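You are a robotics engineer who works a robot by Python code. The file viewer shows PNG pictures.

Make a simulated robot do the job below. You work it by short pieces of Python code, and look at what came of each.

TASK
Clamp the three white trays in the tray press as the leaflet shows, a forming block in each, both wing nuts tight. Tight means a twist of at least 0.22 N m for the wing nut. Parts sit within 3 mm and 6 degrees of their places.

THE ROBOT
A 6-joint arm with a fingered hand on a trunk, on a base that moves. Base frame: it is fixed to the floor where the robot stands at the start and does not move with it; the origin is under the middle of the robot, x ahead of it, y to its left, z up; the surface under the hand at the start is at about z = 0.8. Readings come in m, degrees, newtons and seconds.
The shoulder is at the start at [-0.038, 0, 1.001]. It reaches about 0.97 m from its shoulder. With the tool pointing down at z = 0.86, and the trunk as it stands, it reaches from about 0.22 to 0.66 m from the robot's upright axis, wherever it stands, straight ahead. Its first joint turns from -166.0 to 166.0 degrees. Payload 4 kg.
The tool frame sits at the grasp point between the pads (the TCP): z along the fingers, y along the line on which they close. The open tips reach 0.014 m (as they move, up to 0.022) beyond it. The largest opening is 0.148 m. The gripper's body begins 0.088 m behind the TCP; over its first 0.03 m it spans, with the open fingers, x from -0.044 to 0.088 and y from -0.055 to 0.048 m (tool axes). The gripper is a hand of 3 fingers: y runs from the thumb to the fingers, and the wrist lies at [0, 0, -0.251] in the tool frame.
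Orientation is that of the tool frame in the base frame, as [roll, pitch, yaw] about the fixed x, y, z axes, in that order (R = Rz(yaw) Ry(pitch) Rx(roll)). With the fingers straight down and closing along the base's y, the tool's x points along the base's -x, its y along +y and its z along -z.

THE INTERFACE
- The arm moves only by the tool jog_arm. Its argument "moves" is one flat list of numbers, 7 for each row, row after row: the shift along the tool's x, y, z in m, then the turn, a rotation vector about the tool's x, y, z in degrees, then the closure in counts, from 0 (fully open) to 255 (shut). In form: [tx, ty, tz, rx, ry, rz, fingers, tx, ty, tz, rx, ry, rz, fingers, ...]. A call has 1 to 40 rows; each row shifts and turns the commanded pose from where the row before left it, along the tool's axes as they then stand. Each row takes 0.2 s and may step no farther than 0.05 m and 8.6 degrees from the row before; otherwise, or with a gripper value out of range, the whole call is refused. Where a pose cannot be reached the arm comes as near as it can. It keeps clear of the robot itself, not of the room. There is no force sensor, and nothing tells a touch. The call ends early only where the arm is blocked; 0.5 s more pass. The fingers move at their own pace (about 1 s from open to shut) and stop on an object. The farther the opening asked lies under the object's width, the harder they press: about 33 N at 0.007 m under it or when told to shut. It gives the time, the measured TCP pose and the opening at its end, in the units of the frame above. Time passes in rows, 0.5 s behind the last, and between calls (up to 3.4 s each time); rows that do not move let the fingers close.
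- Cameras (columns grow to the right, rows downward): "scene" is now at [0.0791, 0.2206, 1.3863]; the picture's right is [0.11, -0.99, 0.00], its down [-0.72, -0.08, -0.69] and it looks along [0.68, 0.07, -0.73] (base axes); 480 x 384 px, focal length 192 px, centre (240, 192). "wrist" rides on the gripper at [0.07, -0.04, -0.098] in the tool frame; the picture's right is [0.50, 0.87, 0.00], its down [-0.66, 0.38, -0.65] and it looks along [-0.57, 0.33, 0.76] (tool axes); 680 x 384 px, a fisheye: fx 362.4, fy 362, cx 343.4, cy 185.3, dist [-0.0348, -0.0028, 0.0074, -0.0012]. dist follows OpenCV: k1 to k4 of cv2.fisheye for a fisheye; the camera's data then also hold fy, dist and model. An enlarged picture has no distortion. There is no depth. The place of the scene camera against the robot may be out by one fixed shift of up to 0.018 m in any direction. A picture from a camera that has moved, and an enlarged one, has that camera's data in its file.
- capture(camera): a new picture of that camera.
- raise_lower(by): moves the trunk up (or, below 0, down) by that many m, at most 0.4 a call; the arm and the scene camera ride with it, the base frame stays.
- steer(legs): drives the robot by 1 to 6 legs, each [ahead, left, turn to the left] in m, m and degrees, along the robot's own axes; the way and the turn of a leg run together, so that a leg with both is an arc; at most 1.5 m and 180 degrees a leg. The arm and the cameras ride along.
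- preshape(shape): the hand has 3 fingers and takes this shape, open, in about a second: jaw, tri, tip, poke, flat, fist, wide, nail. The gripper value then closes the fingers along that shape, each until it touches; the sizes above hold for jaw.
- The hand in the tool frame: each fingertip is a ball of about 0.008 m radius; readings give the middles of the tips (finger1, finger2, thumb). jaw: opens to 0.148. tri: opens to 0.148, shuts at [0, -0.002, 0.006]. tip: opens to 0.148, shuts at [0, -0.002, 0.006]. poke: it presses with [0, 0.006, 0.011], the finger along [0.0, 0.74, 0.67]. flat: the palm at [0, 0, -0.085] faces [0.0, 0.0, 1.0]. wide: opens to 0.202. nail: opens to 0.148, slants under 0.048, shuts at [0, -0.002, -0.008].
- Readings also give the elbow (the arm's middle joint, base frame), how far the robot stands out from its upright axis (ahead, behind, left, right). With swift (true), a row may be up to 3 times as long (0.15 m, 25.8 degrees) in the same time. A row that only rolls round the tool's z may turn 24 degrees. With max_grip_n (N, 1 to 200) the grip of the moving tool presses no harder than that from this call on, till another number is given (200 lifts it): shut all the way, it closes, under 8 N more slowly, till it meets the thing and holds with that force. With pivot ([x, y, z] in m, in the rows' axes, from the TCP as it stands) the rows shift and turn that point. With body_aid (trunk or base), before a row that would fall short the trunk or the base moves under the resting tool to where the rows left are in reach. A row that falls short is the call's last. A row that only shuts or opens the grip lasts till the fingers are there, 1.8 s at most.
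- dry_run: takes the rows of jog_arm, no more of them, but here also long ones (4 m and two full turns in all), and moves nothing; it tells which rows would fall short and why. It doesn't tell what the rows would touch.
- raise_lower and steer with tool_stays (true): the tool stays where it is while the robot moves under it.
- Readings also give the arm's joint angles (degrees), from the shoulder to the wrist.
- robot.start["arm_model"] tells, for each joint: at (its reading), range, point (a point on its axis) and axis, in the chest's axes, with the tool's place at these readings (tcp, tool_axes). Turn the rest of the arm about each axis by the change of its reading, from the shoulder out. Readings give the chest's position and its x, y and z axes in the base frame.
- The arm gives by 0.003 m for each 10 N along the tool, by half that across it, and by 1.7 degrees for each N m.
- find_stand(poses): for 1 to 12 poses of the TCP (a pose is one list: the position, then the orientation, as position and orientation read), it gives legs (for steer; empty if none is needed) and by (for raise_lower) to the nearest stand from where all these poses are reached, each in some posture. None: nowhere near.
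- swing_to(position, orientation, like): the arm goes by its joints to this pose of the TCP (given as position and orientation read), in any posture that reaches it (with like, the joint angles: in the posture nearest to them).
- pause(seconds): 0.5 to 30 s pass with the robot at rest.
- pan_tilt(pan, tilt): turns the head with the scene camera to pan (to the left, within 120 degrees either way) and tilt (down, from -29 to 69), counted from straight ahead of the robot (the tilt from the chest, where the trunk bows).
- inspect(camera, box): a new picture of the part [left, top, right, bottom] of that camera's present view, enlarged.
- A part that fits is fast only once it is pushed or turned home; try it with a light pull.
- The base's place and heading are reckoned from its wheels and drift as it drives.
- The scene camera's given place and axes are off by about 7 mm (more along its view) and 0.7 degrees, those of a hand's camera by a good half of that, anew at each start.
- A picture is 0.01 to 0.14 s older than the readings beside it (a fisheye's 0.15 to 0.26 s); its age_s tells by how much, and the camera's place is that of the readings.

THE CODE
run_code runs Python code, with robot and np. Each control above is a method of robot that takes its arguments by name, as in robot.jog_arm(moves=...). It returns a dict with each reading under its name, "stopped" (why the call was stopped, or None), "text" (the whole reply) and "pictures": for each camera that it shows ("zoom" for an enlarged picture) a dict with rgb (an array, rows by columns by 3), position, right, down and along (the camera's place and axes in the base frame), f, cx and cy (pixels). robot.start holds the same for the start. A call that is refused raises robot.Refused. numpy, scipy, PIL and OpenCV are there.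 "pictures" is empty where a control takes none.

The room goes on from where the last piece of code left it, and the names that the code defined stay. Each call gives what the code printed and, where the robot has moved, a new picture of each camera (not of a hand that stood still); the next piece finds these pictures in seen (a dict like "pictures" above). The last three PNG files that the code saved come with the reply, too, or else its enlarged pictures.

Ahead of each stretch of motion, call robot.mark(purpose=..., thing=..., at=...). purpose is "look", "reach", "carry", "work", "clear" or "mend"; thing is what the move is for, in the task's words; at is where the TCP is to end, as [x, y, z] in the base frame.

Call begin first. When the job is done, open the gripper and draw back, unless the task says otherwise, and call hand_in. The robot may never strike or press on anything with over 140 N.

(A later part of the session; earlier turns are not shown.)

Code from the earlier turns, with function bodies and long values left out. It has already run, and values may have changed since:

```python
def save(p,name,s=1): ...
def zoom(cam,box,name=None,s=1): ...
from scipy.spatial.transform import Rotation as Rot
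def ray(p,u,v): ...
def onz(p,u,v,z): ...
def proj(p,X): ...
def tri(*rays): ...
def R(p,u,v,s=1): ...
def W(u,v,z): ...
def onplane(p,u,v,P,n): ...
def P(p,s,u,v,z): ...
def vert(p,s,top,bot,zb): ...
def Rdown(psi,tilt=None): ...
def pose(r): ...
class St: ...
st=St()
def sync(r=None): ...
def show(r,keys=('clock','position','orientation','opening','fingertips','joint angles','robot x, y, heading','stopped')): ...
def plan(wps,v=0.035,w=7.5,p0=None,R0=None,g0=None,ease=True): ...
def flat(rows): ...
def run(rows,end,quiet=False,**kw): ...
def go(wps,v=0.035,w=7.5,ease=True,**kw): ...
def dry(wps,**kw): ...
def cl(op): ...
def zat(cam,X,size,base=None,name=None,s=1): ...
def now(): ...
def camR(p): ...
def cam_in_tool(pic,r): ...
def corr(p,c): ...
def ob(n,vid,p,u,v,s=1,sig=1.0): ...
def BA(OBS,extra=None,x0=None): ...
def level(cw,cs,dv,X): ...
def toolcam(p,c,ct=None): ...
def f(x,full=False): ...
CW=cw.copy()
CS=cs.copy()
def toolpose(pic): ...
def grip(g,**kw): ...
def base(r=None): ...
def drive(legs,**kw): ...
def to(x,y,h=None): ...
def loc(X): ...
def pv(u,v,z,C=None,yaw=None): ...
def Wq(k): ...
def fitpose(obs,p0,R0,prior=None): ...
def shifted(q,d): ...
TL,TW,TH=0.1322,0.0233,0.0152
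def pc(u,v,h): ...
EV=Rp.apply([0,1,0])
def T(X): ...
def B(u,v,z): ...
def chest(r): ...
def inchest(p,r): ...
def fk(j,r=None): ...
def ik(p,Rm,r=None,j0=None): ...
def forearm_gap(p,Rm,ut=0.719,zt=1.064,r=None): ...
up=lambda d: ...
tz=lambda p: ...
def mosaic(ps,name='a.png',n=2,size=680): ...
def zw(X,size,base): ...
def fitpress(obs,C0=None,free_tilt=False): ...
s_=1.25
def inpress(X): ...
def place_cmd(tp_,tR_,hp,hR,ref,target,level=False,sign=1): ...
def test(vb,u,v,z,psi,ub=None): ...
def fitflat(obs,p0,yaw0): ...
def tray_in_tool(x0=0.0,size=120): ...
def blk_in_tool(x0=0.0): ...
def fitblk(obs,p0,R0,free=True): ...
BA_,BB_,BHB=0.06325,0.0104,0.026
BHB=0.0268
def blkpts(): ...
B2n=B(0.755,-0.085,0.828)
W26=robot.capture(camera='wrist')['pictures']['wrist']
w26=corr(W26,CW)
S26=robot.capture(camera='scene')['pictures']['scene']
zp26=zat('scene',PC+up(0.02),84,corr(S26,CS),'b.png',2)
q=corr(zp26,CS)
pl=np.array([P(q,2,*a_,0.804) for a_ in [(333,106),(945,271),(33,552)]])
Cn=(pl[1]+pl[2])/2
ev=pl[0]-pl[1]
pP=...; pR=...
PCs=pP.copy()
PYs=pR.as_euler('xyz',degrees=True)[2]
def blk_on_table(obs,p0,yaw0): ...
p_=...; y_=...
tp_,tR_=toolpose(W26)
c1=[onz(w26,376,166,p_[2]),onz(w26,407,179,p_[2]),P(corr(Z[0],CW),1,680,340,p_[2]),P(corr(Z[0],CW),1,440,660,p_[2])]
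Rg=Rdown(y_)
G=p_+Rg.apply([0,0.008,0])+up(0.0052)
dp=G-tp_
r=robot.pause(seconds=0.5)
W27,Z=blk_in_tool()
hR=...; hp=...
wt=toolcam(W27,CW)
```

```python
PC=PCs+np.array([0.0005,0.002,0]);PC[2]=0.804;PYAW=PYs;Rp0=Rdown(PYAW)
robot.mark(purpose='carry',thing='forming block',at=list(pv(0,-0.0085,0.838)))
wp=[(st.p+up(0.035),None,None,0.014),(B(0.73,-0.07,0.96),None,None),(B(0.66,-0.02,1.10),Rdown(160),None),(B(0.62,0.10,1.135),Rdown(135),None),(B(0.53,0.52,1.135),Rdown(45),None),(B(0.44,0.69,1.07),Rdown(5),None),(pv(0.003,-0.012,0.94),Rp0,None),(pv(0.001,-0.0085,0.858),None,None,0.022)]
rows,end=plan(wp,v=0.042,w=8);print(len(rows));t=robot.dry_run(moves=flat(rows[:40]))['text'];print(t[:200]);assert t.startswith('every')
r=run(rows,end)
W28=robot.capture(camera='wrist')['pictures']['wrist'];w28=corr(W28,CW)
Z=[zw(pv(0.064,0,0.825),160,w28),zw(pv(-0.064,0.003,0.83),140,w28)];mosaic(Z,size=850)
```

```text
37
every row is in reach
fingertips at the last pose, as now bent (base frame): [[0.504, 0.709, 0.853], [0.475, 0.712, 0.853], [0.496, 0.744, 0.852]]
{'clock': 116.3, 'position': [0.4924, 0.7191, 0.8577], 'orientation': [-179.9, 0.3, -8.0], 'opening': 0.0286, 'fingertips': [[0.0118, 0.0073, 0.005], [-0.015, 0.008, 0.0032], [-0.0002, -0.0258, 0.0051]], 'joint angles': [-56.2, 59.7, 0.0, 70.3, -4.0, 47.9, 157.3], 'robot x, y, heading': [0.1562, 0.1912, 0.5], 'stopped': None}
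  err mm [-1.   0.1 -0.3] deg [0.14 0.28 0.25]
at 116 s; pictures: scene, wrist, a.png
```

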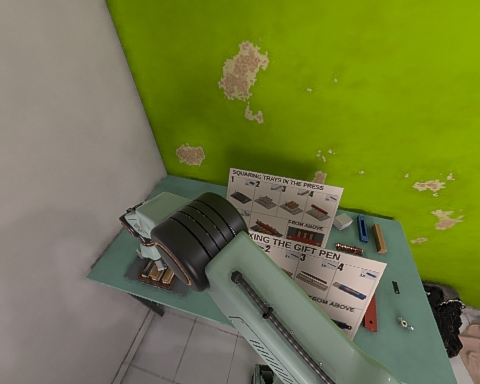

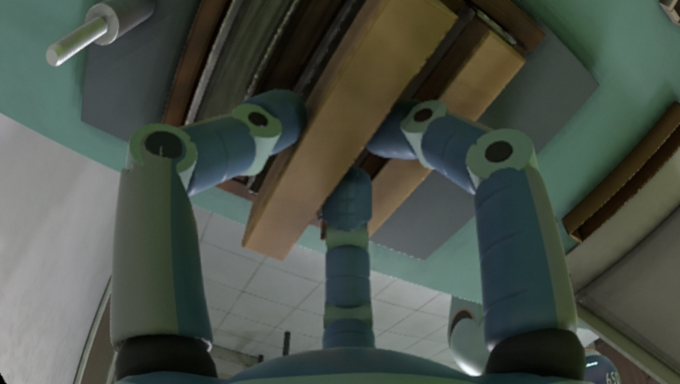

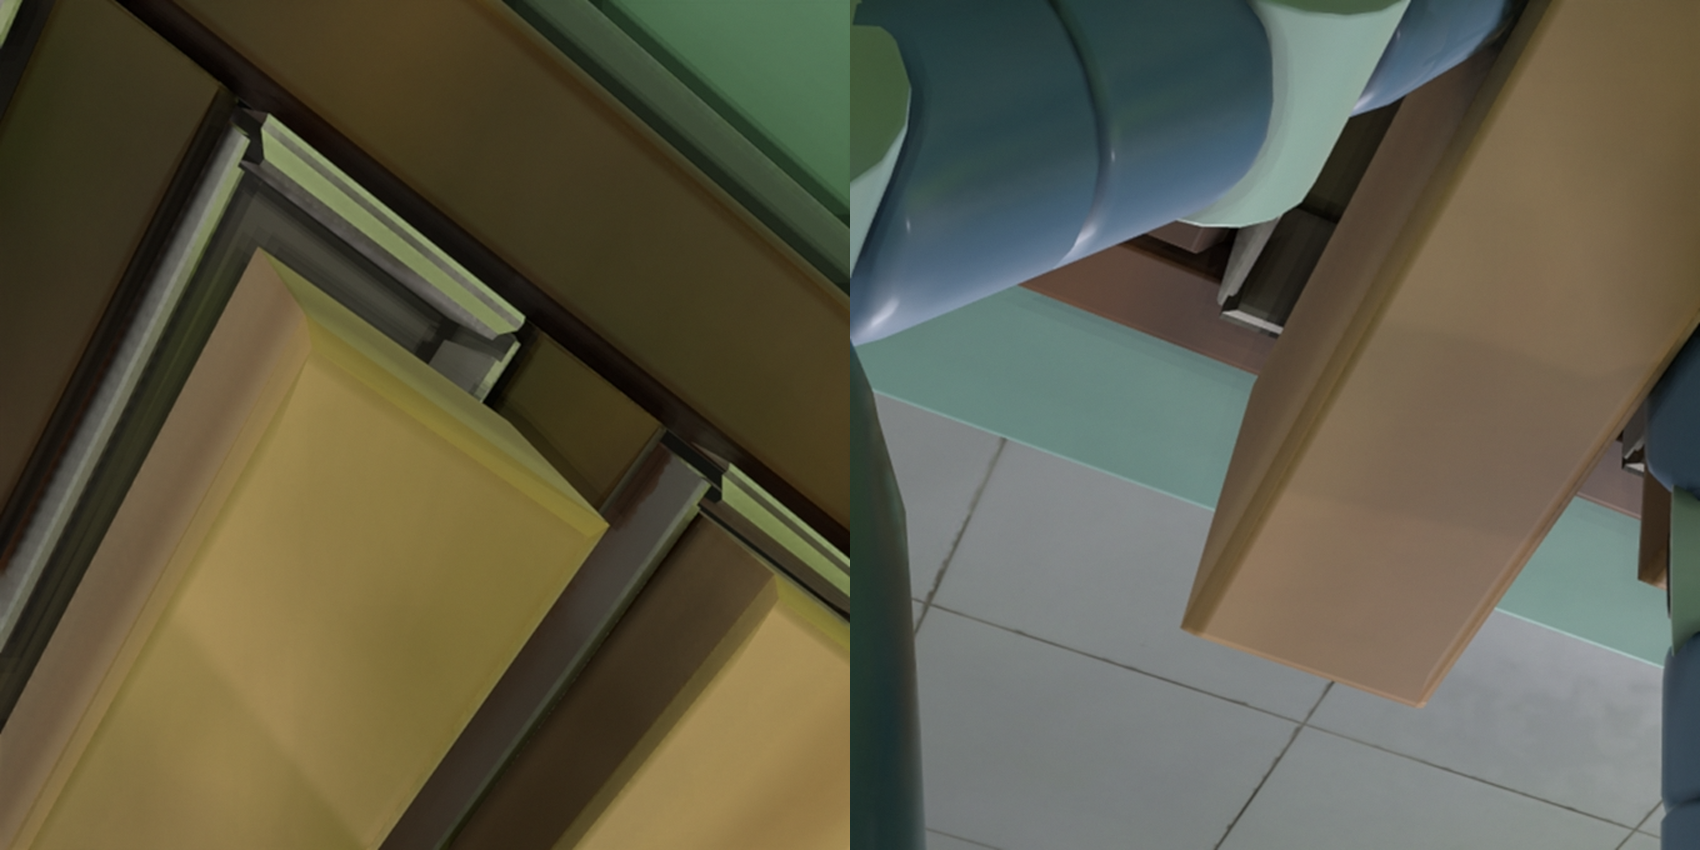

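```python
q0,q1=corr(Z[0],CW),corr(Z[1],CW)
obs=[(q0,s_,234,100,[66.7,12.55,5],3),(q0,s_,666,430,[66.7,-29.3,5],3),(q1,s_,342,253,[-66.7,15,9],3),
(w28,1,599,83,[84,-123.8,0],1.5),(w28,1,421,265,[-84,-123.8,0],1.5),(w28,1,81,120,[-84,123.8,0],1.5)]
pP,pR=fitpress(obs);tp_,tR_=toolpose(W28)
for qq,u,v in [(q0,265,111),(q0,528,320),(q1,368,312)]: print('rim',inpress(P(qq,s_,u,v,pP[2]+TH)))
hp,hR=fitblk([(tz(Z[0]),s_,308,318,(1,-1,0),3),(tz(Z[0]),s_,610,525,(1,1,0),2),(tz(Z[0]),s_,259,246,(1,-1,1),2),(tz(Z[0]),s_,503,417,(1,1,1),6),(tz(Z[1]),s_,331,627,(-1,-1,0),2),(tz(Z[1]),s_,574,708,(-1,1,0),3),(tz(Z[1]),s_,405,379,(-1,-1,1),6)],hp,hR)
blkpts();print('TCP',inpress(tp_))
```

```text
res [ 0.3  0.  -0.8  0.  -0.3 -0.6  1.1  2.   2.  -1.8 -0.8  0.7  0.   0.1  0.1  0.   0.4  0. ]
press [0.4941 0.73   0.8042] [-0.0017  0.0416 -8.1386]
rim [67.1286 11.603  15.2491]
rim [ 66.8846 -11.7811  15.2482]
rim [-66.9296  10.8988  15.1517]
res [ 0.1 -0.3 -0.1  0.2 -0.2 -0.   0.5  0.3  0.2  0.2 -0.2 -0.6 -0.3  0.6 -0.1  0.9 -0.5  0.2] dims 0.010322747364855072 0.027718019009381503
[-1.3328 -8.8145  0.4466] [-0.5865  0.8783 -1.133 ]
[0.06325, 0, 0.0268] [61.3239 -1.1874 25.9799]
[-0.06325, 0, 0.0268] [-65.1383  -4.0153  24.7334]
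[0, 0, 0] [-2.176  -2.3916 52.1545]
TCP [ -0.8178 -11.2035  52.5754]
at 116 s; pictures: none, as the robot has not moved
```

```python
PC=pP.copy();PYAW=pR.as_euler('xyz',degrees=True)[2]
pR=Rot.from_euler('z',0.3,degrees=True)*pR
pn,Rn=place_cmd(tp_,tR_,hp,hR,[0,0,BHB],[0.1,-0.45,19.5],level=True)
r=go([(pn+up(0.002),Rn,None,0.004),(pn,None,None,0.004)],w=2.5)
W29=robot.capture(camera='wrist')['pictures']['wrist'];w29=corr(W29,CW)
Z=[zw(pv(0.064,0,0.822),150,w29),zw(pv(-0.064,0.003,0.825),130,w29)];mosaic(Z,size=850)
```

```text
shift mm [ 2.1  1.9 -5.9] turn [ 0.53  0.5  -0.98]
{'clock': 117.1, 'position': [0.4937, 0.7213, 0.8529], 'orientation': [-179.5, 0.4, -8.9], 'opening': 0.0286, 'fingertips': [[0.0118, 0.0073, 0.005], [-0.015, 0.008, 0.0032], [-0.0002, -0.0258, 0.0051]], 'joint angles': [-56.0, 60.3, 0.0, 70.0, -3.6, 47.3, 157.8], 'robot x, y, heading': [0.1562, 0.1912, 0.5], 'stopped': None}
  err mm [-2.   0.7  0.8] deg [ 0.03 -0.18  0.33]
at 117 s; pictures: scene, wrist, a.png
```

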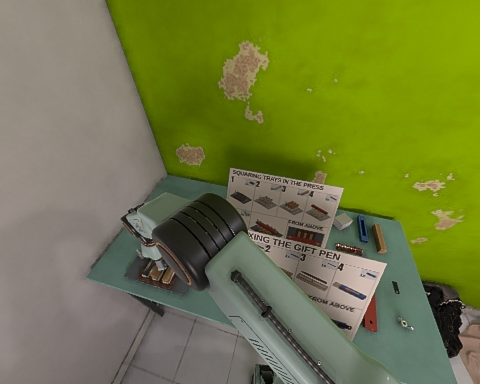

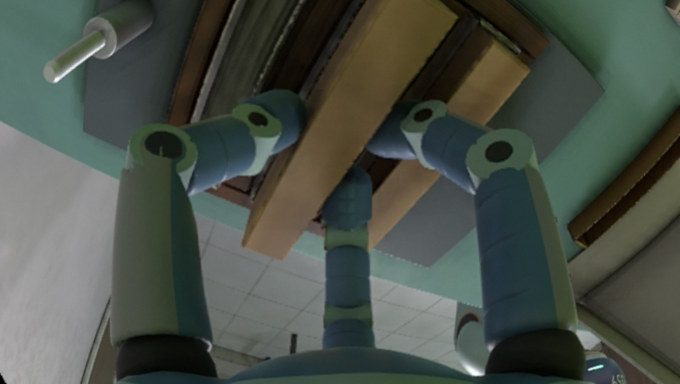

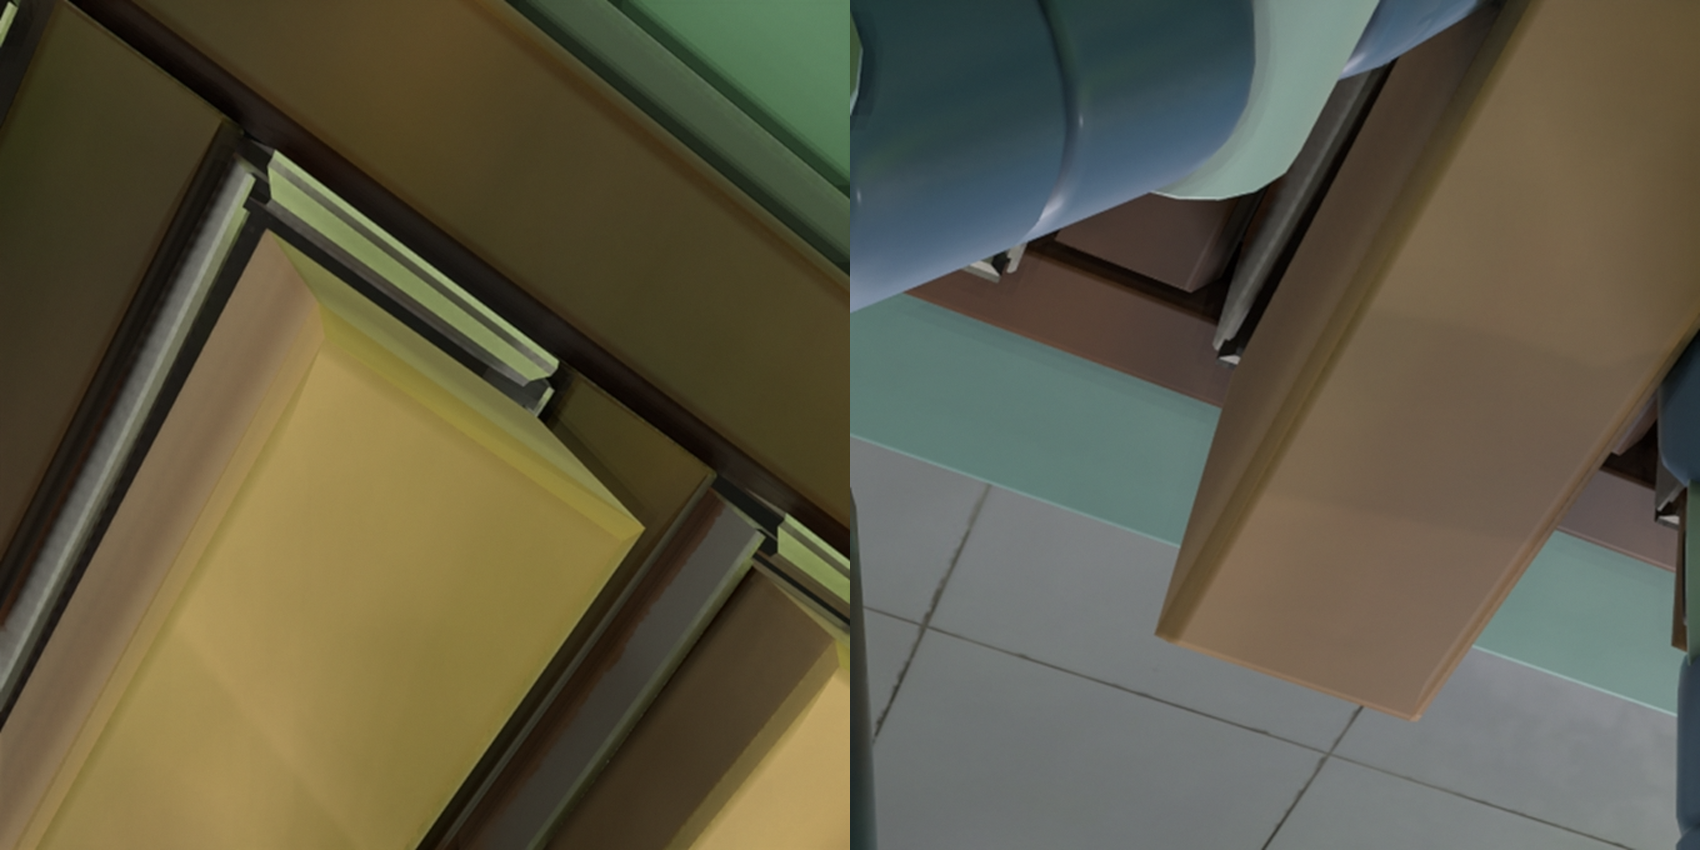

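```python
q0,q1=corr(Z[0],CW),corr(Z[1],CW)
obs=[(q0,s_,242,132,[66.7,12.55,5],3),(q0,s_,718,474,[66.7,-29.3,5],3),(q0,s_,62,2,[66.7,26.8,9],3),(q1,s_,340,293,[-66.7,15,9],3),(q1,s_,206,240,[-66.7,26.8,9],3),
(w29,1,605,91,[84,-123.8,0],1.5),(w29,1,427,267,[-84,-123.8,0],1.5),(w29,1,83,131,[-84,123.8,0],1.5)]
pP,pR=fitpress(obs);tp_,tR_=toolpose(W29)
rim=np.array([inpress(P(qq,s_,u,v,pP[2]+TH)) for qq,u,v in [(q0,271,147),(q0,563,368),(q1,363,355)]]);print(rim)
blkpts()
ends=np.array([inpress(tp_+tR_.apply(hp+hR.apply([sx*BA_,0,BHB]))) for sx in(1,-1)])
du=(rim[0,0]+rim[2,0])/2-ends[:,0].mean();dvv=np.array([rim[:2,1].mean(),rim[2,1]-11.7])-ends[:,1];print(du,dvv)
assert abs(du)<2 and np.abs(dvv).max()<1.6
p1=st.p+pR.apply([du,dvv.mean(),0])*1e-3*0.8;dz=(ends[:,2].mean()-6.5)*1e-3
r=go([(p1-up(0.002),None,None,0.002),(p1-up(dz),None,None,0.003)])
W30=robot.capture(camera='wrist')['pictures']['wrist'];w30=corr(W30,CW);print('TCP',inpress(toolpose(W30)[0]),inpress(tp_))
Z=[zw(pv(0.064,0,0.82),150,w30),zw(pv(-0.064,0.003,0.82),130,w30)];mosaic(Z,size=600)
```

```text
res [ 0.8  0.4 -0.6  0.4 -0.7 -0.5 -0.1 -0.9  0.2 -0.2  0.6  0.5  1.4  1.3 -0.4  0.7 -0.   0.  -0.1  0.4  0.1  0. ]
press [0.4936 0.7302 0.8039] [ 0.0471  0.013  -8.0612]
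[[ 67.0639  11.9546  15.2054]
 [ 66.6808 -11.7026  15.2247]
 [-66.99    11.4261  15.1754]]
[0.06325, 0, 0.0268] [63.788   0.3605 21.9836]
[-0.06325, 0, 0.0268] [-62.7067  -0.2385  20.9975]
[0, 0, 0] [ 0.3315  0.1106 48.2897]
-0.50368788880699 [-0.2345 -0.0354]
{'clock': 119.0, 'position': [0.4949, 0.7206, 0.8404], 'orientation': [-179.3, 0.3, -9.1], 'opening': 0.0291, 'fingertips': [[0.013, 0.0082, 0.0042], [-0.015, 0.008, 0.0032], [-0.0002, -0.0258, 0.0051]], 'joint angles': [-56.0, 61.8, 0.0, 69.4, -3.8, 46.3, 158.0], 'robot x, y, heading': [0.1562, 0.1912, 0.5], 'stopped': None}
  err mm [-0.4  0.   3.3] deg [ 0.21 -0.31  0.13] 
TCP [-0.4841 -8.45   35.2257] [ 1.5356 -8.7263 48.6538]
at 119 s; pictures: scene, wrist, a.png
```

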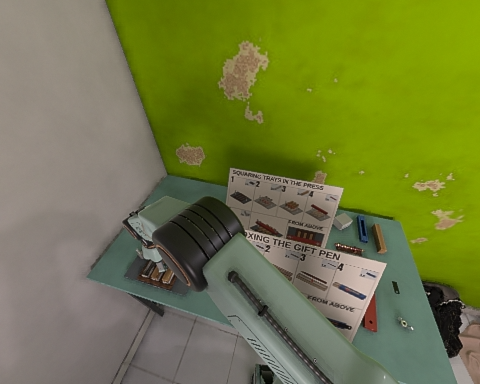

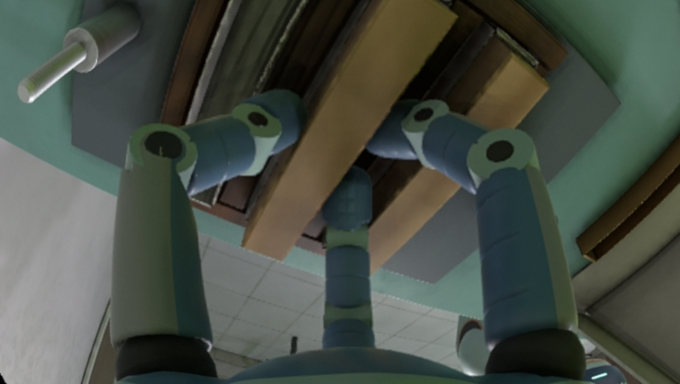

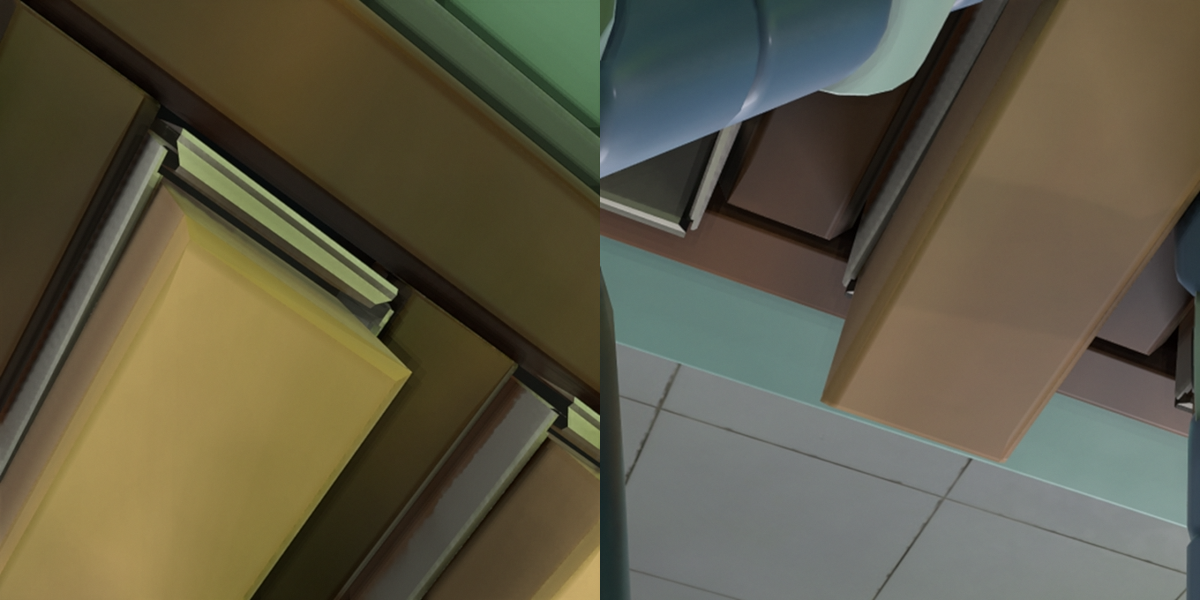

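```python
robot.mark(purpose='clear',thing='forming block',at=list(st.p+up(0.06)))
r=grip(cl(0.039))
r=go([(st.p+up(0.015),None,None,0.008),(st.p+up(0.05),Rp0,None,0.025)])
B1n=B(0.720,-0.0345,0.826);Rg=Rdown(-8.3);G=B1n+Rg.apply([0.016,0.008,0])+up(0.004)
robot.mark(purpose='reach',thing='forming block',at=list(G))
st.g=cl(0.05)
r=go([(B(0.40,0.76,1.0),None,None),(B(0.46,0.65,1.12),None,None),(B(0.56,0.40,1.135),None,None),(B(0.65,0.06,1.125),None,None),(B(0.71,-0.03,1.02),Rg,None),(G+up(0.10),None,None),(G+up(0.04),None,None,0.025)],v=0.044)
W31=robot.capture(camera='wrist')['pictures']['wrist'];w31=corr(W31,CW)
Z=[zw(B1n+Rg.apply([0.063,0,0.008]),150,w31),zw(B1n+Rg.apply([-0.063,0,0.008]),114,w31)];mosaic(Z,size=680)
zp31=zat('scene',PC+up(0.02),84,corr(S26,CS),'b.png',2)
```

```text
{'clock': 120.3, 'position': [0.4929, 0.7217, 0.839], 'orientation': [-179.3, 0.3, -9.0], 'opening': 0.0363, 'fingertips': [[0.0162, 0.0091, 0.0047], [-0.0197, 0.0105, 0.0041], [0.0005, -0.0269, 0.0051]], 'joint angles': [-56.1, 61.8, 0.0, 69.4, -3.7, 46.3, 158.0], 'robot x, y, heading': [0.1562, 0.1913, 0.6], 'stopped': None}
  err mm [-2.4  1.1  1.9] deg [ 0.21 -0.31  0.23] 
{'clock': 121.8, 'position': [0.4934, 0.7212, 0.8876], 'orientation': [-179.8, 0.2, -8.5], 'opening': 0.0391, 'fingertips': [[0.0231, 0.0131, 0.0058], [-0.0236, 0.0128, 0.0068], [0.0003, -0.0285, 0.0057]], 'joint angles': [-56.4, 56.9, 0.0, 70.5, -3.9, 50.4, 157.8], 'robot x, y, heading': [0.1562, 0.1912, 0.5], 'stopped': None}
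  err mm [-1.9  0.6  0.5] deg [ 0.23  0.17 -0.25] 
{'clock': 128.3, 'position': [0.7183, -0.1479, 0.8687], 'orientation': [-179.9, 0.0, -8.4], 'opening': 0.049, 'fingertips': [[0.0283, 0.0157, 0.0059], [-0.0283, 0.0156, 0.0059], [-0.0001, -0.0326, 0.0063]], 'joint angles': [31.3, 62.6, 0.0, 59.1, 2.5, 55.0, 66.4], 'robot x, y, heading': [0.1562, 0.1912, 0.5], 'stopped': None}
  err mm [-3.6  1.6 -1.3] deg [ 0.1  -0.01 -0.1 ]
at 128 s; pictures: scene, wrist, a.png, b.png
```

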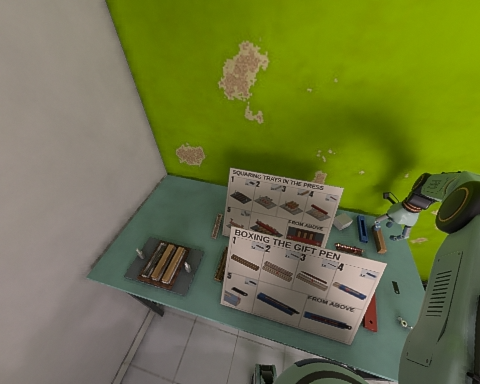

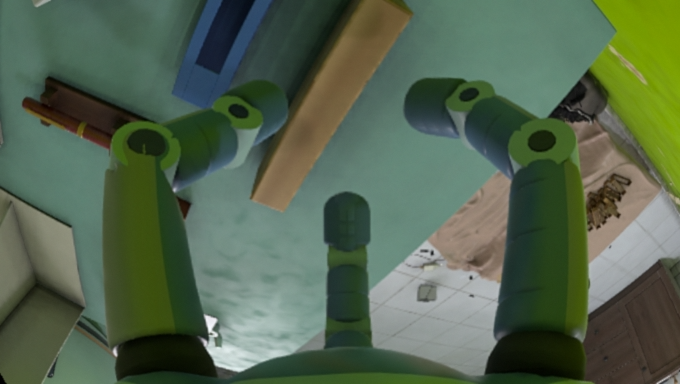

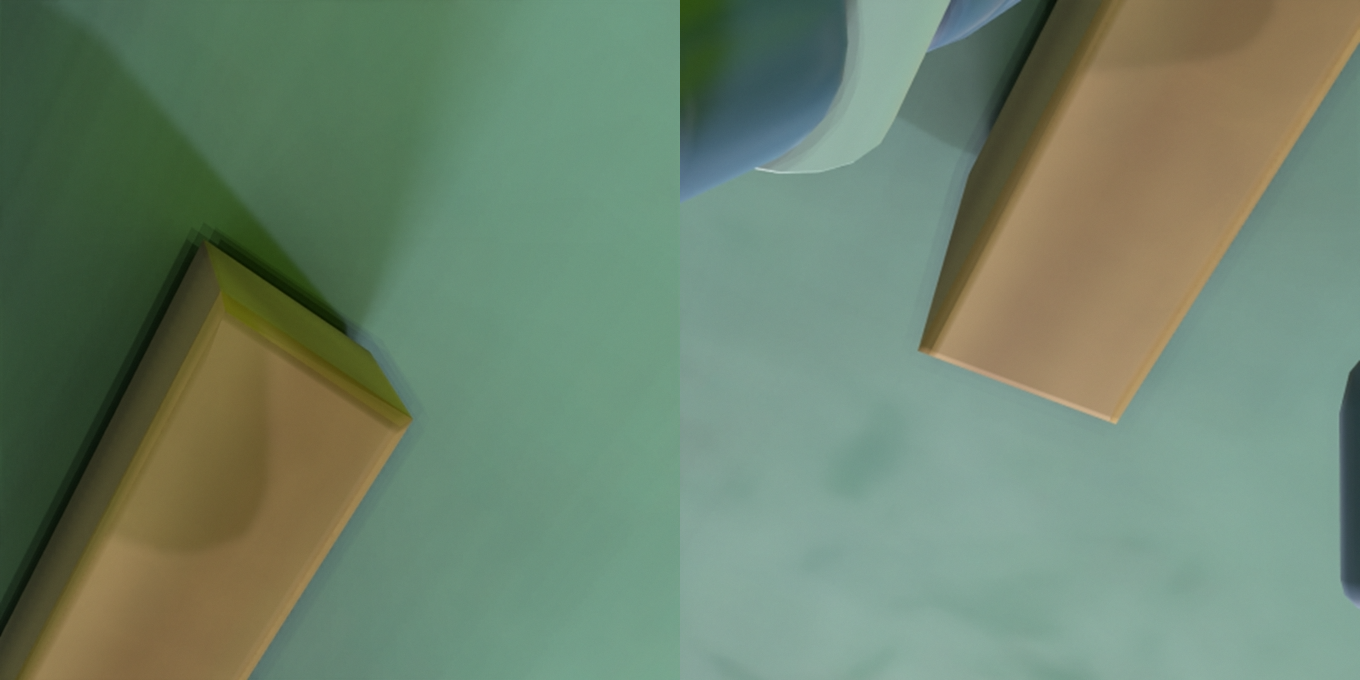

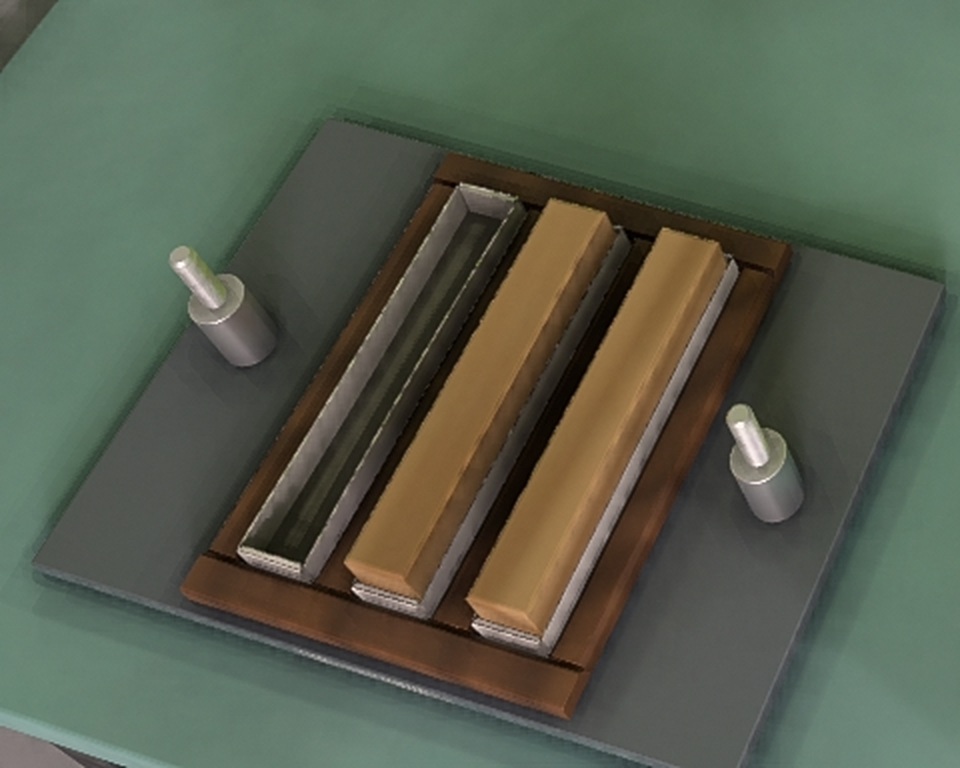

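```python
p_,y_=blk_on_table([(Z[0],1,223,298,(1,-1,0),3),(Z[0],1,413,418,(1,1,0),2),(Z[0],1,207,241,(1,-1,1),2),(Z[0],1,371,352,(1,1,1),4),(Z[1],1,238,349,(-1,-1,0),2),(Z[1],1,437,423,(-1,1,0),2)],B1n,-8.3)
tp_,tR_=toolpose(W31);print(T(tp_),T(st.p))
Rg=Rdown(y_);G=p_+Rg.apply([0.016,0.008,0])+up(0.0055);dp=G-tp_;print(dp)
r=go([(st.p+dp+up(0.024),Rg*tR_.inv()*st.R,None,0.014),(st.p+dp,None,None,0.012)])
r=grip(255,max_grip_n=5);r=robot.pause(seconds=0.5);show(r);st.last=r
W32,Z=blk_in_tool(-0.016)
```

```text
res [ 0.  -2.   0.5  1.  -0.8  0.3  0.1  0.7  0.4  0.1 -0.2 -0.3  0.   0.1 -0.1 -0.  -0.1  0. ]
[ 0.7199 -0.0329  0.8252] 352.08765061774807
[ 0.7322 -0.0408  0.868 ] [ 0.736  -0.0425  0.87  ]
[ 0.0038 -0.0005 -0.0374]
{'clock': 129.4, 'position': [0.7257, -0.1488, 0.8323], 'orientation': [180.0, -0.1, -7.9], 'opening': 0.049, 'fingertips': [[0.0283, 0.0157, 0.0059], [-0.0283, 0.0156, 0.0059], [-0.0001, -0.0326, 0.0063]], 'joint angles': [30.9, 67.2, 0.0, 55.8, 2.5, 53.6, 66.1], 'robot x, y, heading': [0.1562, 0.1912, 0.5], 'stopped': None}
  err mm [ 0.   1.2 -0.3] deg [-0.09 -0.03 -0.1 ] 
{'clock': 130.7, 'position': [0.7255, -0.1488, 0.8323], 'orientation': [180.0, -0.1, -7.9], 'opening': 0.0274, 'fingertips': [[0.0166, 0.0113, 0.0064], [-0.0195, 0.0115, 0.0056], [-0.0005, -0.0244, 0.0058]], 'joint angles': [30.9, 67.2, 0.0, 55.9, 2.5, 53.6, 66.1], 'robot x, y, heading': [0.1562, 0.1912, 0.5], 'stopped': None}
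  err mm [-0.2  1.2 -0.3] deg [-0.09 -0.03 -0.1 ] 
{'clock': 131.2, 'position': [0.7255, -0.1487, 0.8322], 'orientation': [180.0, -0.1, -7.9], 'opening': 0.0268, 'fingertips': [[0.0132, 0.0097, 0.0051], [-0.015, 0.0103, 0.0048], [-0.0002, -0.0233, 0.0061]], 'joint angles': [30.9, 67.2, 0.0, 55.8, 2.5, 53.6, 66.1], 'robot x, y, heading': [0.1562, 0.1912, 0.5], 'stopped': None}
at 131 s; pictures: scene, wrist, a.png
```

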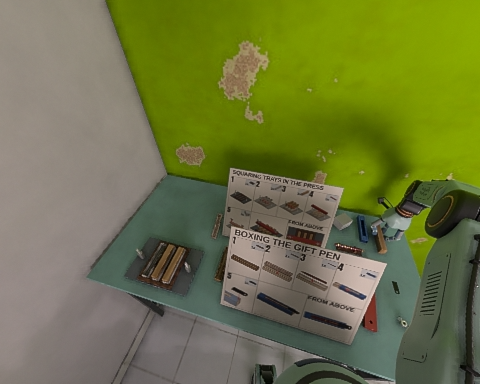

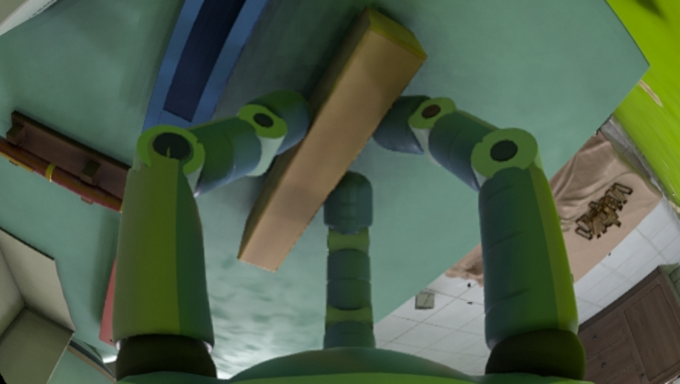

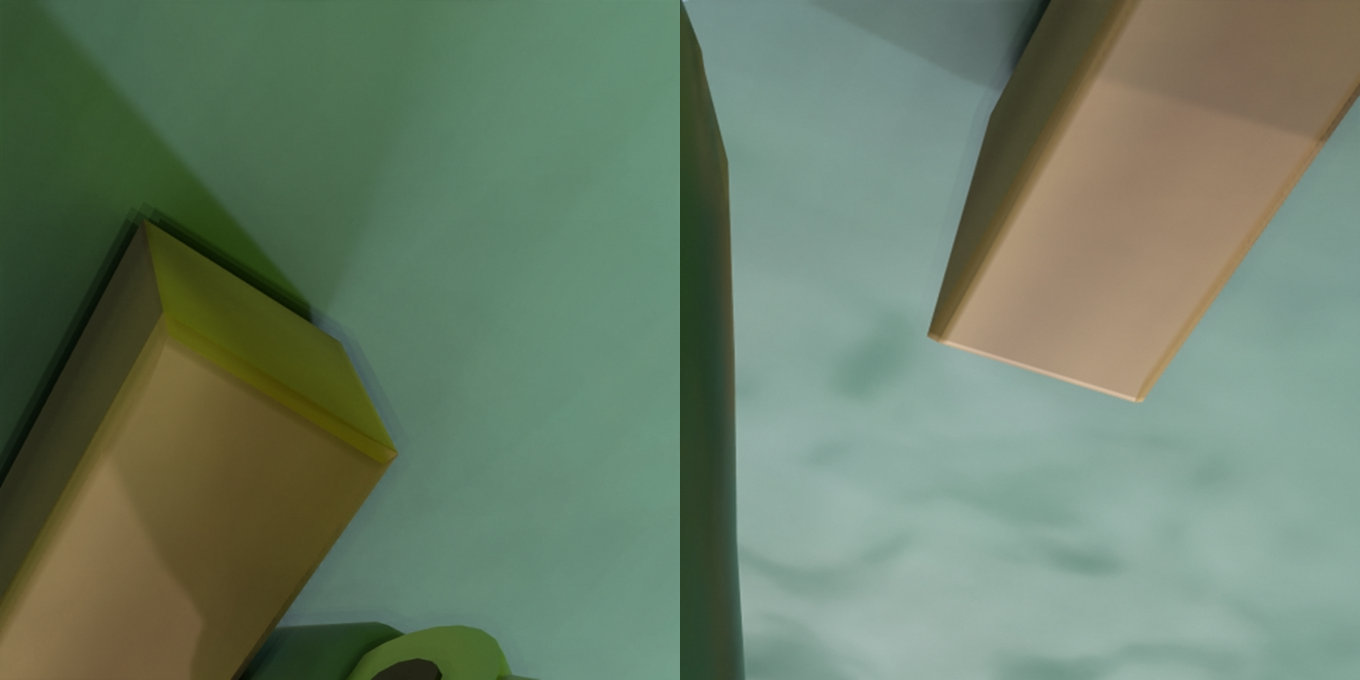

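```python
hp,hR=fitblk([(tz(Z[0]),1,164,312,(1,-1,0),3),(tz(Z[0]),1,398,454,(1,1,0),2),(tz(Z[0]),1,146,219,(1,-1,1),2),(tz(Z[0]),1,341,342,(1,1,1),4),(tz(Z[1]),1,247,335,(-1,-1,0),2),(tz(Z[1]),1,464,402,(-1,1,0),3),(tz(Z[1]),1,310,117,(-1,-1,1),5)],np.array([-0.016,-0.007,0.005]),Rot.identity())
PC=pP.copy();PYAW=-8.1;Rp0=Rdown(PYAW)
tgt=pv(-hp[0],0.0418+hp[1],0.804+0.027+hp[2]+0.028)
robot.mark(purpose='carry',thing='forming block',at=list(tgt-up(0.024)))
wp=[(st.p+up(0.035),None,None,0.014),(B(0.72,-0.035,0.96),None,None),(B(0.66,0.0,1.10),None,None),(B(0.62,0.11,1.138),None,None),(B(0.53,0.53,1.138),Rp0,None),(B(0.45,0.71,1.08),None,None),(tgt+up(0.085)-0.004*EV,None,None),(tgt,None,None,0.022)]
rows,end=plan(wp,v=0.042,w=8);t=robot.dry_run(moves=flat(rows[:40]))['text'];assert t.startswith('every'),t
r=run(rows,end)
W33=robot.capture(camera='wrist')['pictures']['wrist'];w33=corr(W33,CW)
Z=[zw(pv(0.064,0.042,0.828),160,w33),zw(pv(-0.064,0.045,0.83),130,w33)];mosaic(Z,size=850)
```

```text
res [-0.1 -0.1  0.3 -0.1 -0.4  0.2  0.3  0.2  0.3  0.1 -0.7 -0.3  0.2 -0.  -0.   0.4 -0.2  0.1] dims 0.01035388276296859 0.027153797570307815
[-17.646   -6.7814   5.2694] [-0.3889  0.2452 -1.1359]
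{'clock': 138.8, 'position': [0.5128, 0.7631, 0.8636], 'orientation': [179.9, -0.1, -7.9], 'opening': 0.0242, 'fingertips': [[0.0124, 0.0094, 0.0056], [-0.0135, 0.0094, 0.0055], [0.0005, -0.0241, 0.0065]], 'joint angles': [-56.9, 67.7, 0.0, 51.7, -3.9, 58.6, 157.3], 'robot x, y, heading': [0.1562, 0.1912, 0.5], 'stopped': None}
  err mm [-3.2  0.7 -0.7] deg [-0.11 -0.09  0.2 ]
at 139 s; pictures: scene, wrist, a.png
```

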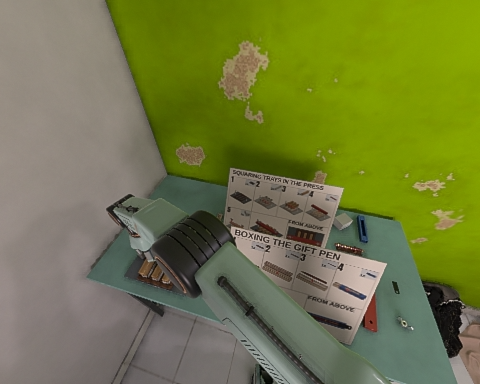

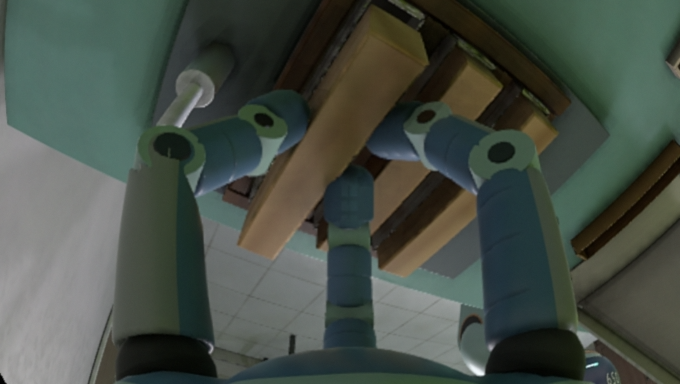

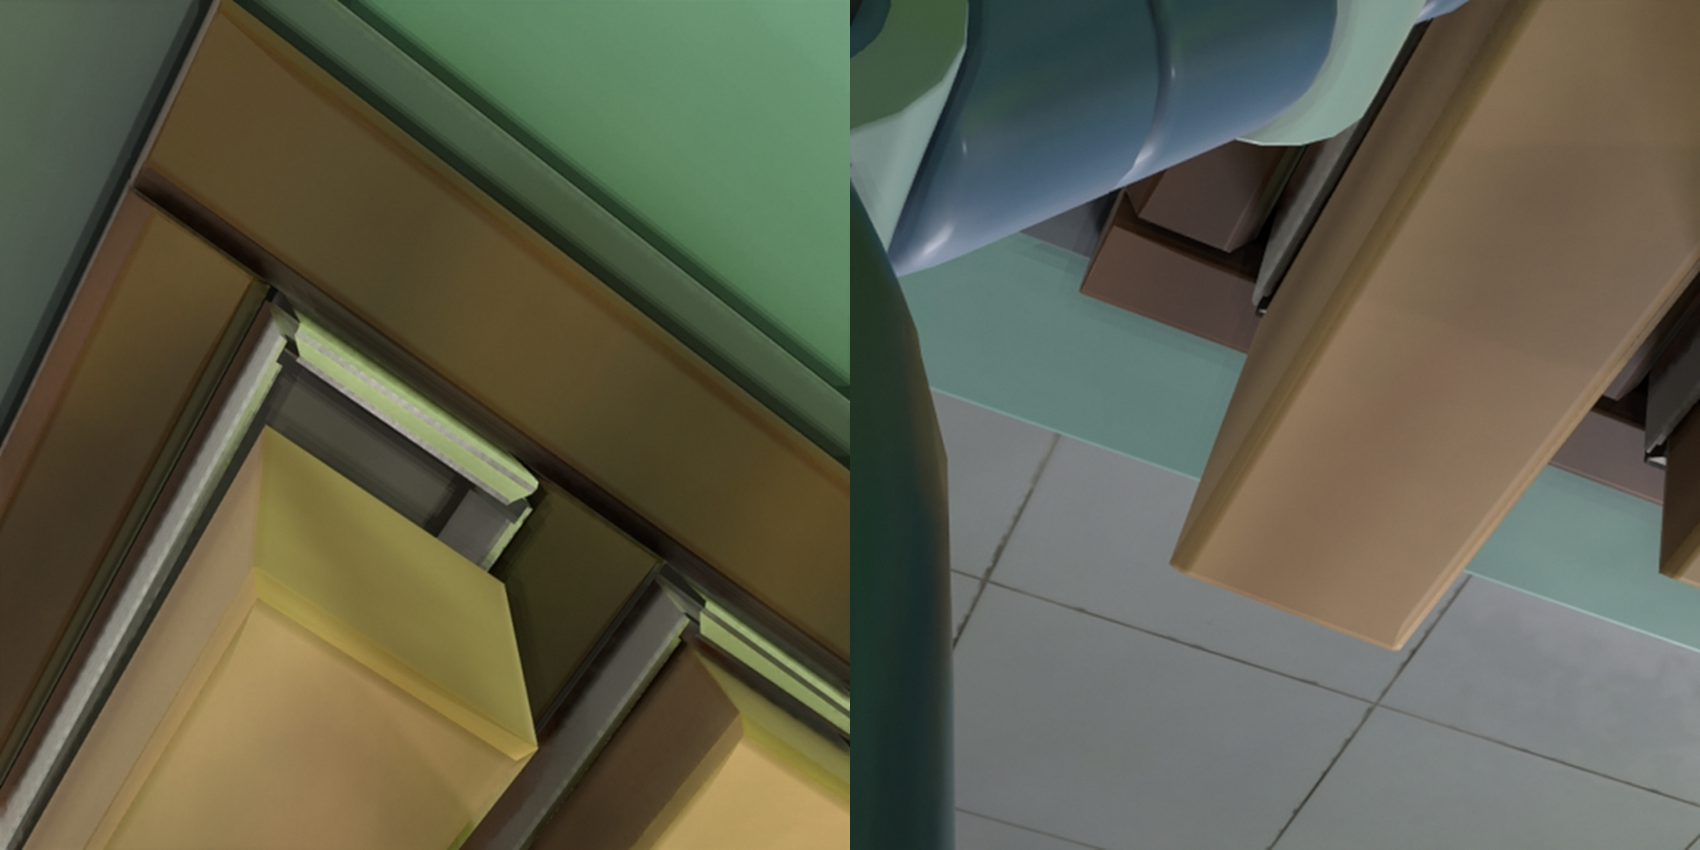

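```python
q0,q1=corr(Z[0],CW),corr(Z[1],CW)
obs=[(q0,s_,272,289,[66.7,54.35,5],3),(q0,s_,664,562,[66.7,12.55,5],3),(q1,s_,230,291,[-79.5,67.4,9],4),(q1,s_,379,251,[-66.7,56.8,9],4),(q1,s_,767,401,[-66.7,15,9],3),
(w33,1,609,134,[84,-123.8,0],1.5),(w33,1,454,277,[-84,-123.8,0],1.5)]
pP,pR=fitpress(obs);tp_,tR_=toolpose(W33)
rim=np.array([inpress(P(qq,s_,u,v,pP[2]+TH)) for qq,u,v in [(q0,293,313),(q0,540,488),(q1,402,310)]]);print(rim)
hp,hR=fitblk([(tz(Z[0]),s_,257,567,(1,-1,0),2),(tz(Z[0]),s_,537,747,(1,1,0),2),(tz(Z[0]),s_,266,425,(1,-1,1),2),(tz(Z[0]),s_,504,583,(1,1,1),2),(tz(Z[1]),s_,321,563,(-1,-1,0),2),(tz(Z[1]),s_,548,651,(-1,1,0),3)],hp,hR)
blkpts();print('TCP',inpress(tp_))
```

```text
res [-0.4 -0.2 -0.3  0.1  0.2  0.5  0.1 -0.4  0.4 -0.9  0.8  1.1 -0.1  1.9 -0.1 -0.  -0.6  0.6  0.   0. ]
press [0.4925 0.7292 0.8019] [ 0.0733  0.0131 -8.0419]
[[ 67.0657  53.4469  15.147 ]
 [ 66.9051  29.3044  15.1779]
 [-67.1895  53.0779  15.1167]]
res [-0.2 -0.1  0.5 -0.3  0.3  0.3 -0.5  0.1 -0.3  0.4  0.4 -0.7 -0.1  0.5 -1.3  3.1] dims 0.01031500685866189 0.027274349336946585
[-17.9759  -7.787    7.183 ] [-2.6913  5.5242 -0.4416]
[0.06325, 0, 0.0268] [61.9869 43.6736 32.8127]
[-0.06325, 0, 0.0268] [-63.9072  42.3678  20.5158]
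[0, 0, 0] [-3.5758 44.3193 53.3047]
TCP [14.4119 36.5938 60.5245]
at 139 s; pictures: none, as the robot has not moved
```

```python
PC=pP.copy();PYAW=pR.as_euler('xyz',degrees=True)[2]
pn,Rn=place_cmd(tp_,tR_,hp,hR,[0,0,BHB],[0,41.3,21.0],level=True)
r=go([(pn+up(0.002),Rn,None,0.004),(pn,None,None,0.004)],w=2.0)
W34=robot.capture(camera='wrist')['pictures']['wrist'];w34=corr(W34,CW)
Z=[zw(pv(0.064,0.042,0.825),160,w34),zw(pv(-0.064,0.045,0.828),130,w34)];mosaic(Z,size=850)
```

```text
shift mm [ 4.1 -3.5 -7.7] turn [ 3.56  5.15 -0.45]
{'clock': 140.2, 'position': [0.519, 0.7595, 0.8564], 'orientation': [-177.3, 5.3, -8.2], 'opening': 0.0242, 'fingertips': [[0.0124, 0.0094, 0.0056], [-0.0135, 0.0094, 0.0055], [0.0005, -0.0241, 0.0065]], 'joint angles': [-54.2, 67.9, 0.0, 52.4, 3.3, 57.4, 151.3], 'robot x, y, heading': [0.1562, 0.1912, 0.5], 'stopped': None}
  err mm [-0.6  1.1 -0.2] deg [-0.13 -0.29  0.22]
at 140 s; pictures: scene, wrist, a.png
```

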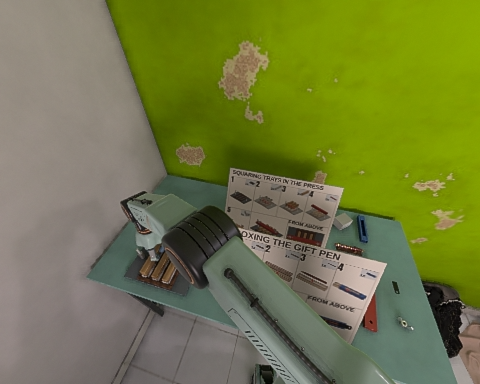

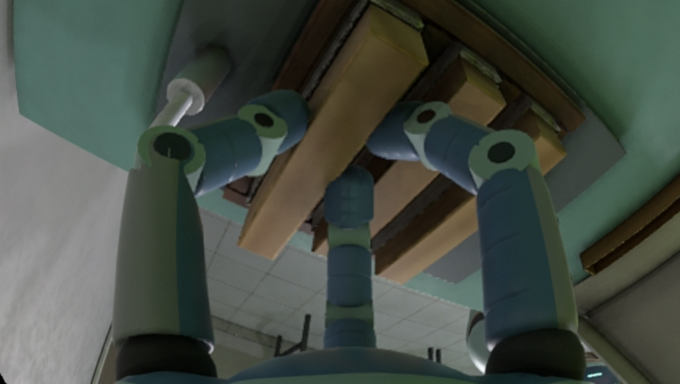

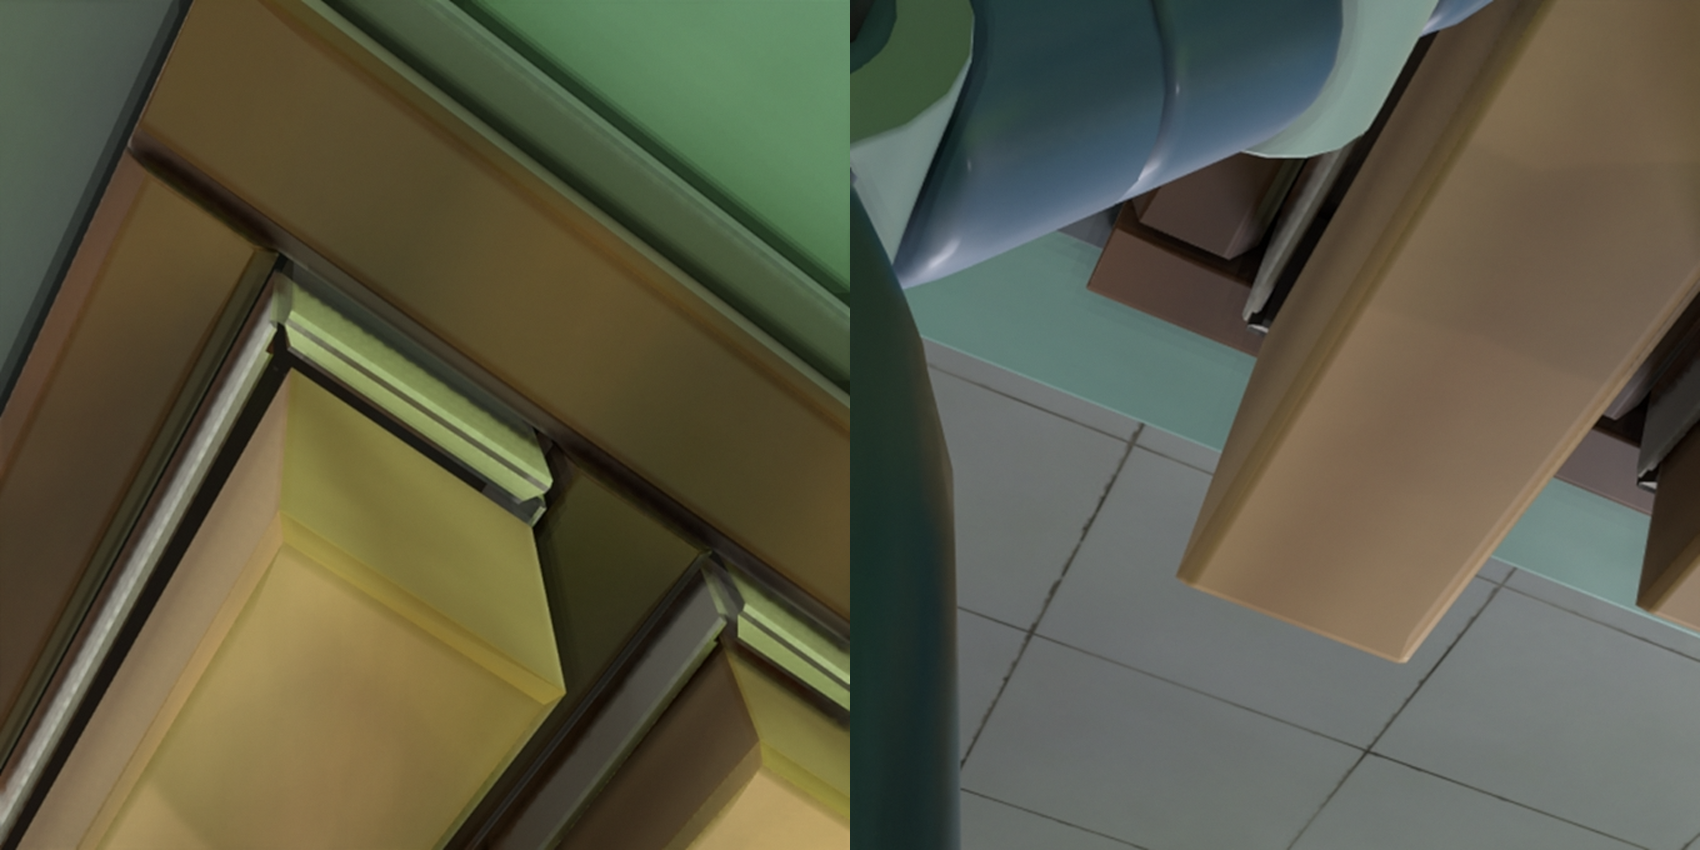

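```python
q0,q1=corr(Z[0],CW),corr(Z[1],CW)
obs=[(q0,s_,280,254,[66.7,54.35,5],3),(q0,s_,712,552,[66.7,12.55,5],3),(q1,s_,237,287,[-79.5,67.4,9],4),(q1,s_,378,259,[-66.7,56.8,9],4),(q1,s_,766,421,[-66.7,15,9],3),
(w34,1,626,152,[84,-123.8,0],1.5),(w34,1,452,283,[-84,-123.8,0],1.5)]
pP,pR=fitpress(obs);tp_,tR_=toolpose(W34)
rim=np.array([inpress(P(qq,s_,u,v,pP[2]+TH)) for qq,u,v in [(q0,284,307),(q0,555,489),(q1,391,322)]]);print(rim)
hp,hR=fitblk([(tz(Z[0]),s_,282,513,(1,-1,0),2),(tz(Z[0]),s_,566,692,(1,1,0),2),(tz(Z[0]),s_,291,368,(1,-1,1),2),(tz(Z[0]),s_,531,526,(1,1,1),2),(tz(Z[1]),s_,328,577,(-1,-1,0),2),(tz(Z[1]),s_,556,663,(-1,1,0),3)],hp,hR)
blkpts()
ends=np.array([inpress(tp_+tR_.apply(hp+hR.apply([sx*BA_,0,BHB]))) for sx in(1,-1)])
du=(rim[0,0]+rim[2,0])/2-ends[:,0].mean();dvv=np.array([rim[:2,1].mean(),rim[2,1]-11.8])-ends[:,1];print(du,dvv)
assert abs(du)<2.5 and np.abs(dvv).max()<1.6
p1=st.p+pR.apply([du,dvv.mean(),0])*1e-3*0.8;dz=(ends[:,2].mean()-5.0)*1e-3
r=go([(p1-up(0.002),None,None,0.002),(p1-up(dz),None,None,0.003)])
W35=robot.capture(camera='wrist')['pictures']['wrist'];w35=corr(W35,CW);print('TCP',inpress(toolpose(W35)[0]),inpress(tp_))
Z=[zw(pv(0.064,0.042,0.82),150,w35),zw(pv(-0.064,0.045,0.82),130,w35)];mosaic(Z,size=600)
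```

```text
res [ 0.1  0.3 -0.5 -0.  -0.2  0.2 -0.1 -0.8 -0.2 -1.   0.6  1.4  2.6  1.5 -0.   0.   0.3  0.8  0.2 -0. ]
press [0.4921 0.7295 0.8029] [ 0.0877  0.0385 -8.1488]
[[ 66.1378  53.3543  15.1628]
 [ 66.2723  29.3805  15.1996]
 [-67.8493  53.2632  15.0729]]
res [-0.2 -0.2  0.1  0.1  0.3  0.  -0.2  0.1 -0.1  0.4  0.2 -0.6 -0.1  0.1  0.1  0.2] dims 0.01026278632134589 0.026934519186010548
[-17.8524  -7.8889   6.7467] [-2.4562  5.8258 -0.5884]
[0.06325, 0, 0.0268] [64.6733 41.3123 21.6516]
[-0.06325, 0, 0.0268] [-61.8222  40.999   20.6361]
[0, 0, 0] [ 1.2108 41.0122 47.9426]
-2.2813034683121884 [0.0551 0.4642]
{'clock': 142.3, 'position': [0.5177, 0.7598, 0.8415], 'orientation': [-177.2, 5.6, -8.4], 'opening': 0.026, 'fingertips': [[0.0121, 0.0084, 0.0036], [-0.0126, 0.0095, 0.0042], [-0.0004, -0.023, 0.0058]], 'joint angles': [-54.1, 69.5, 0.0, 51.6, 3.7, 56.7, 151.1], 'robot x, y, heading': [0.1562, 0.1913, 0.6], 'stopped': None}
  err mm [-0.1  0.9  1.1] deg [ 0.01 -0.01  0.01] 
TCP [19.3373 34.046  39.3972] [19.558  32.7587 52.6033]
at 142 s; pictures: scene, wrist, a.png
```

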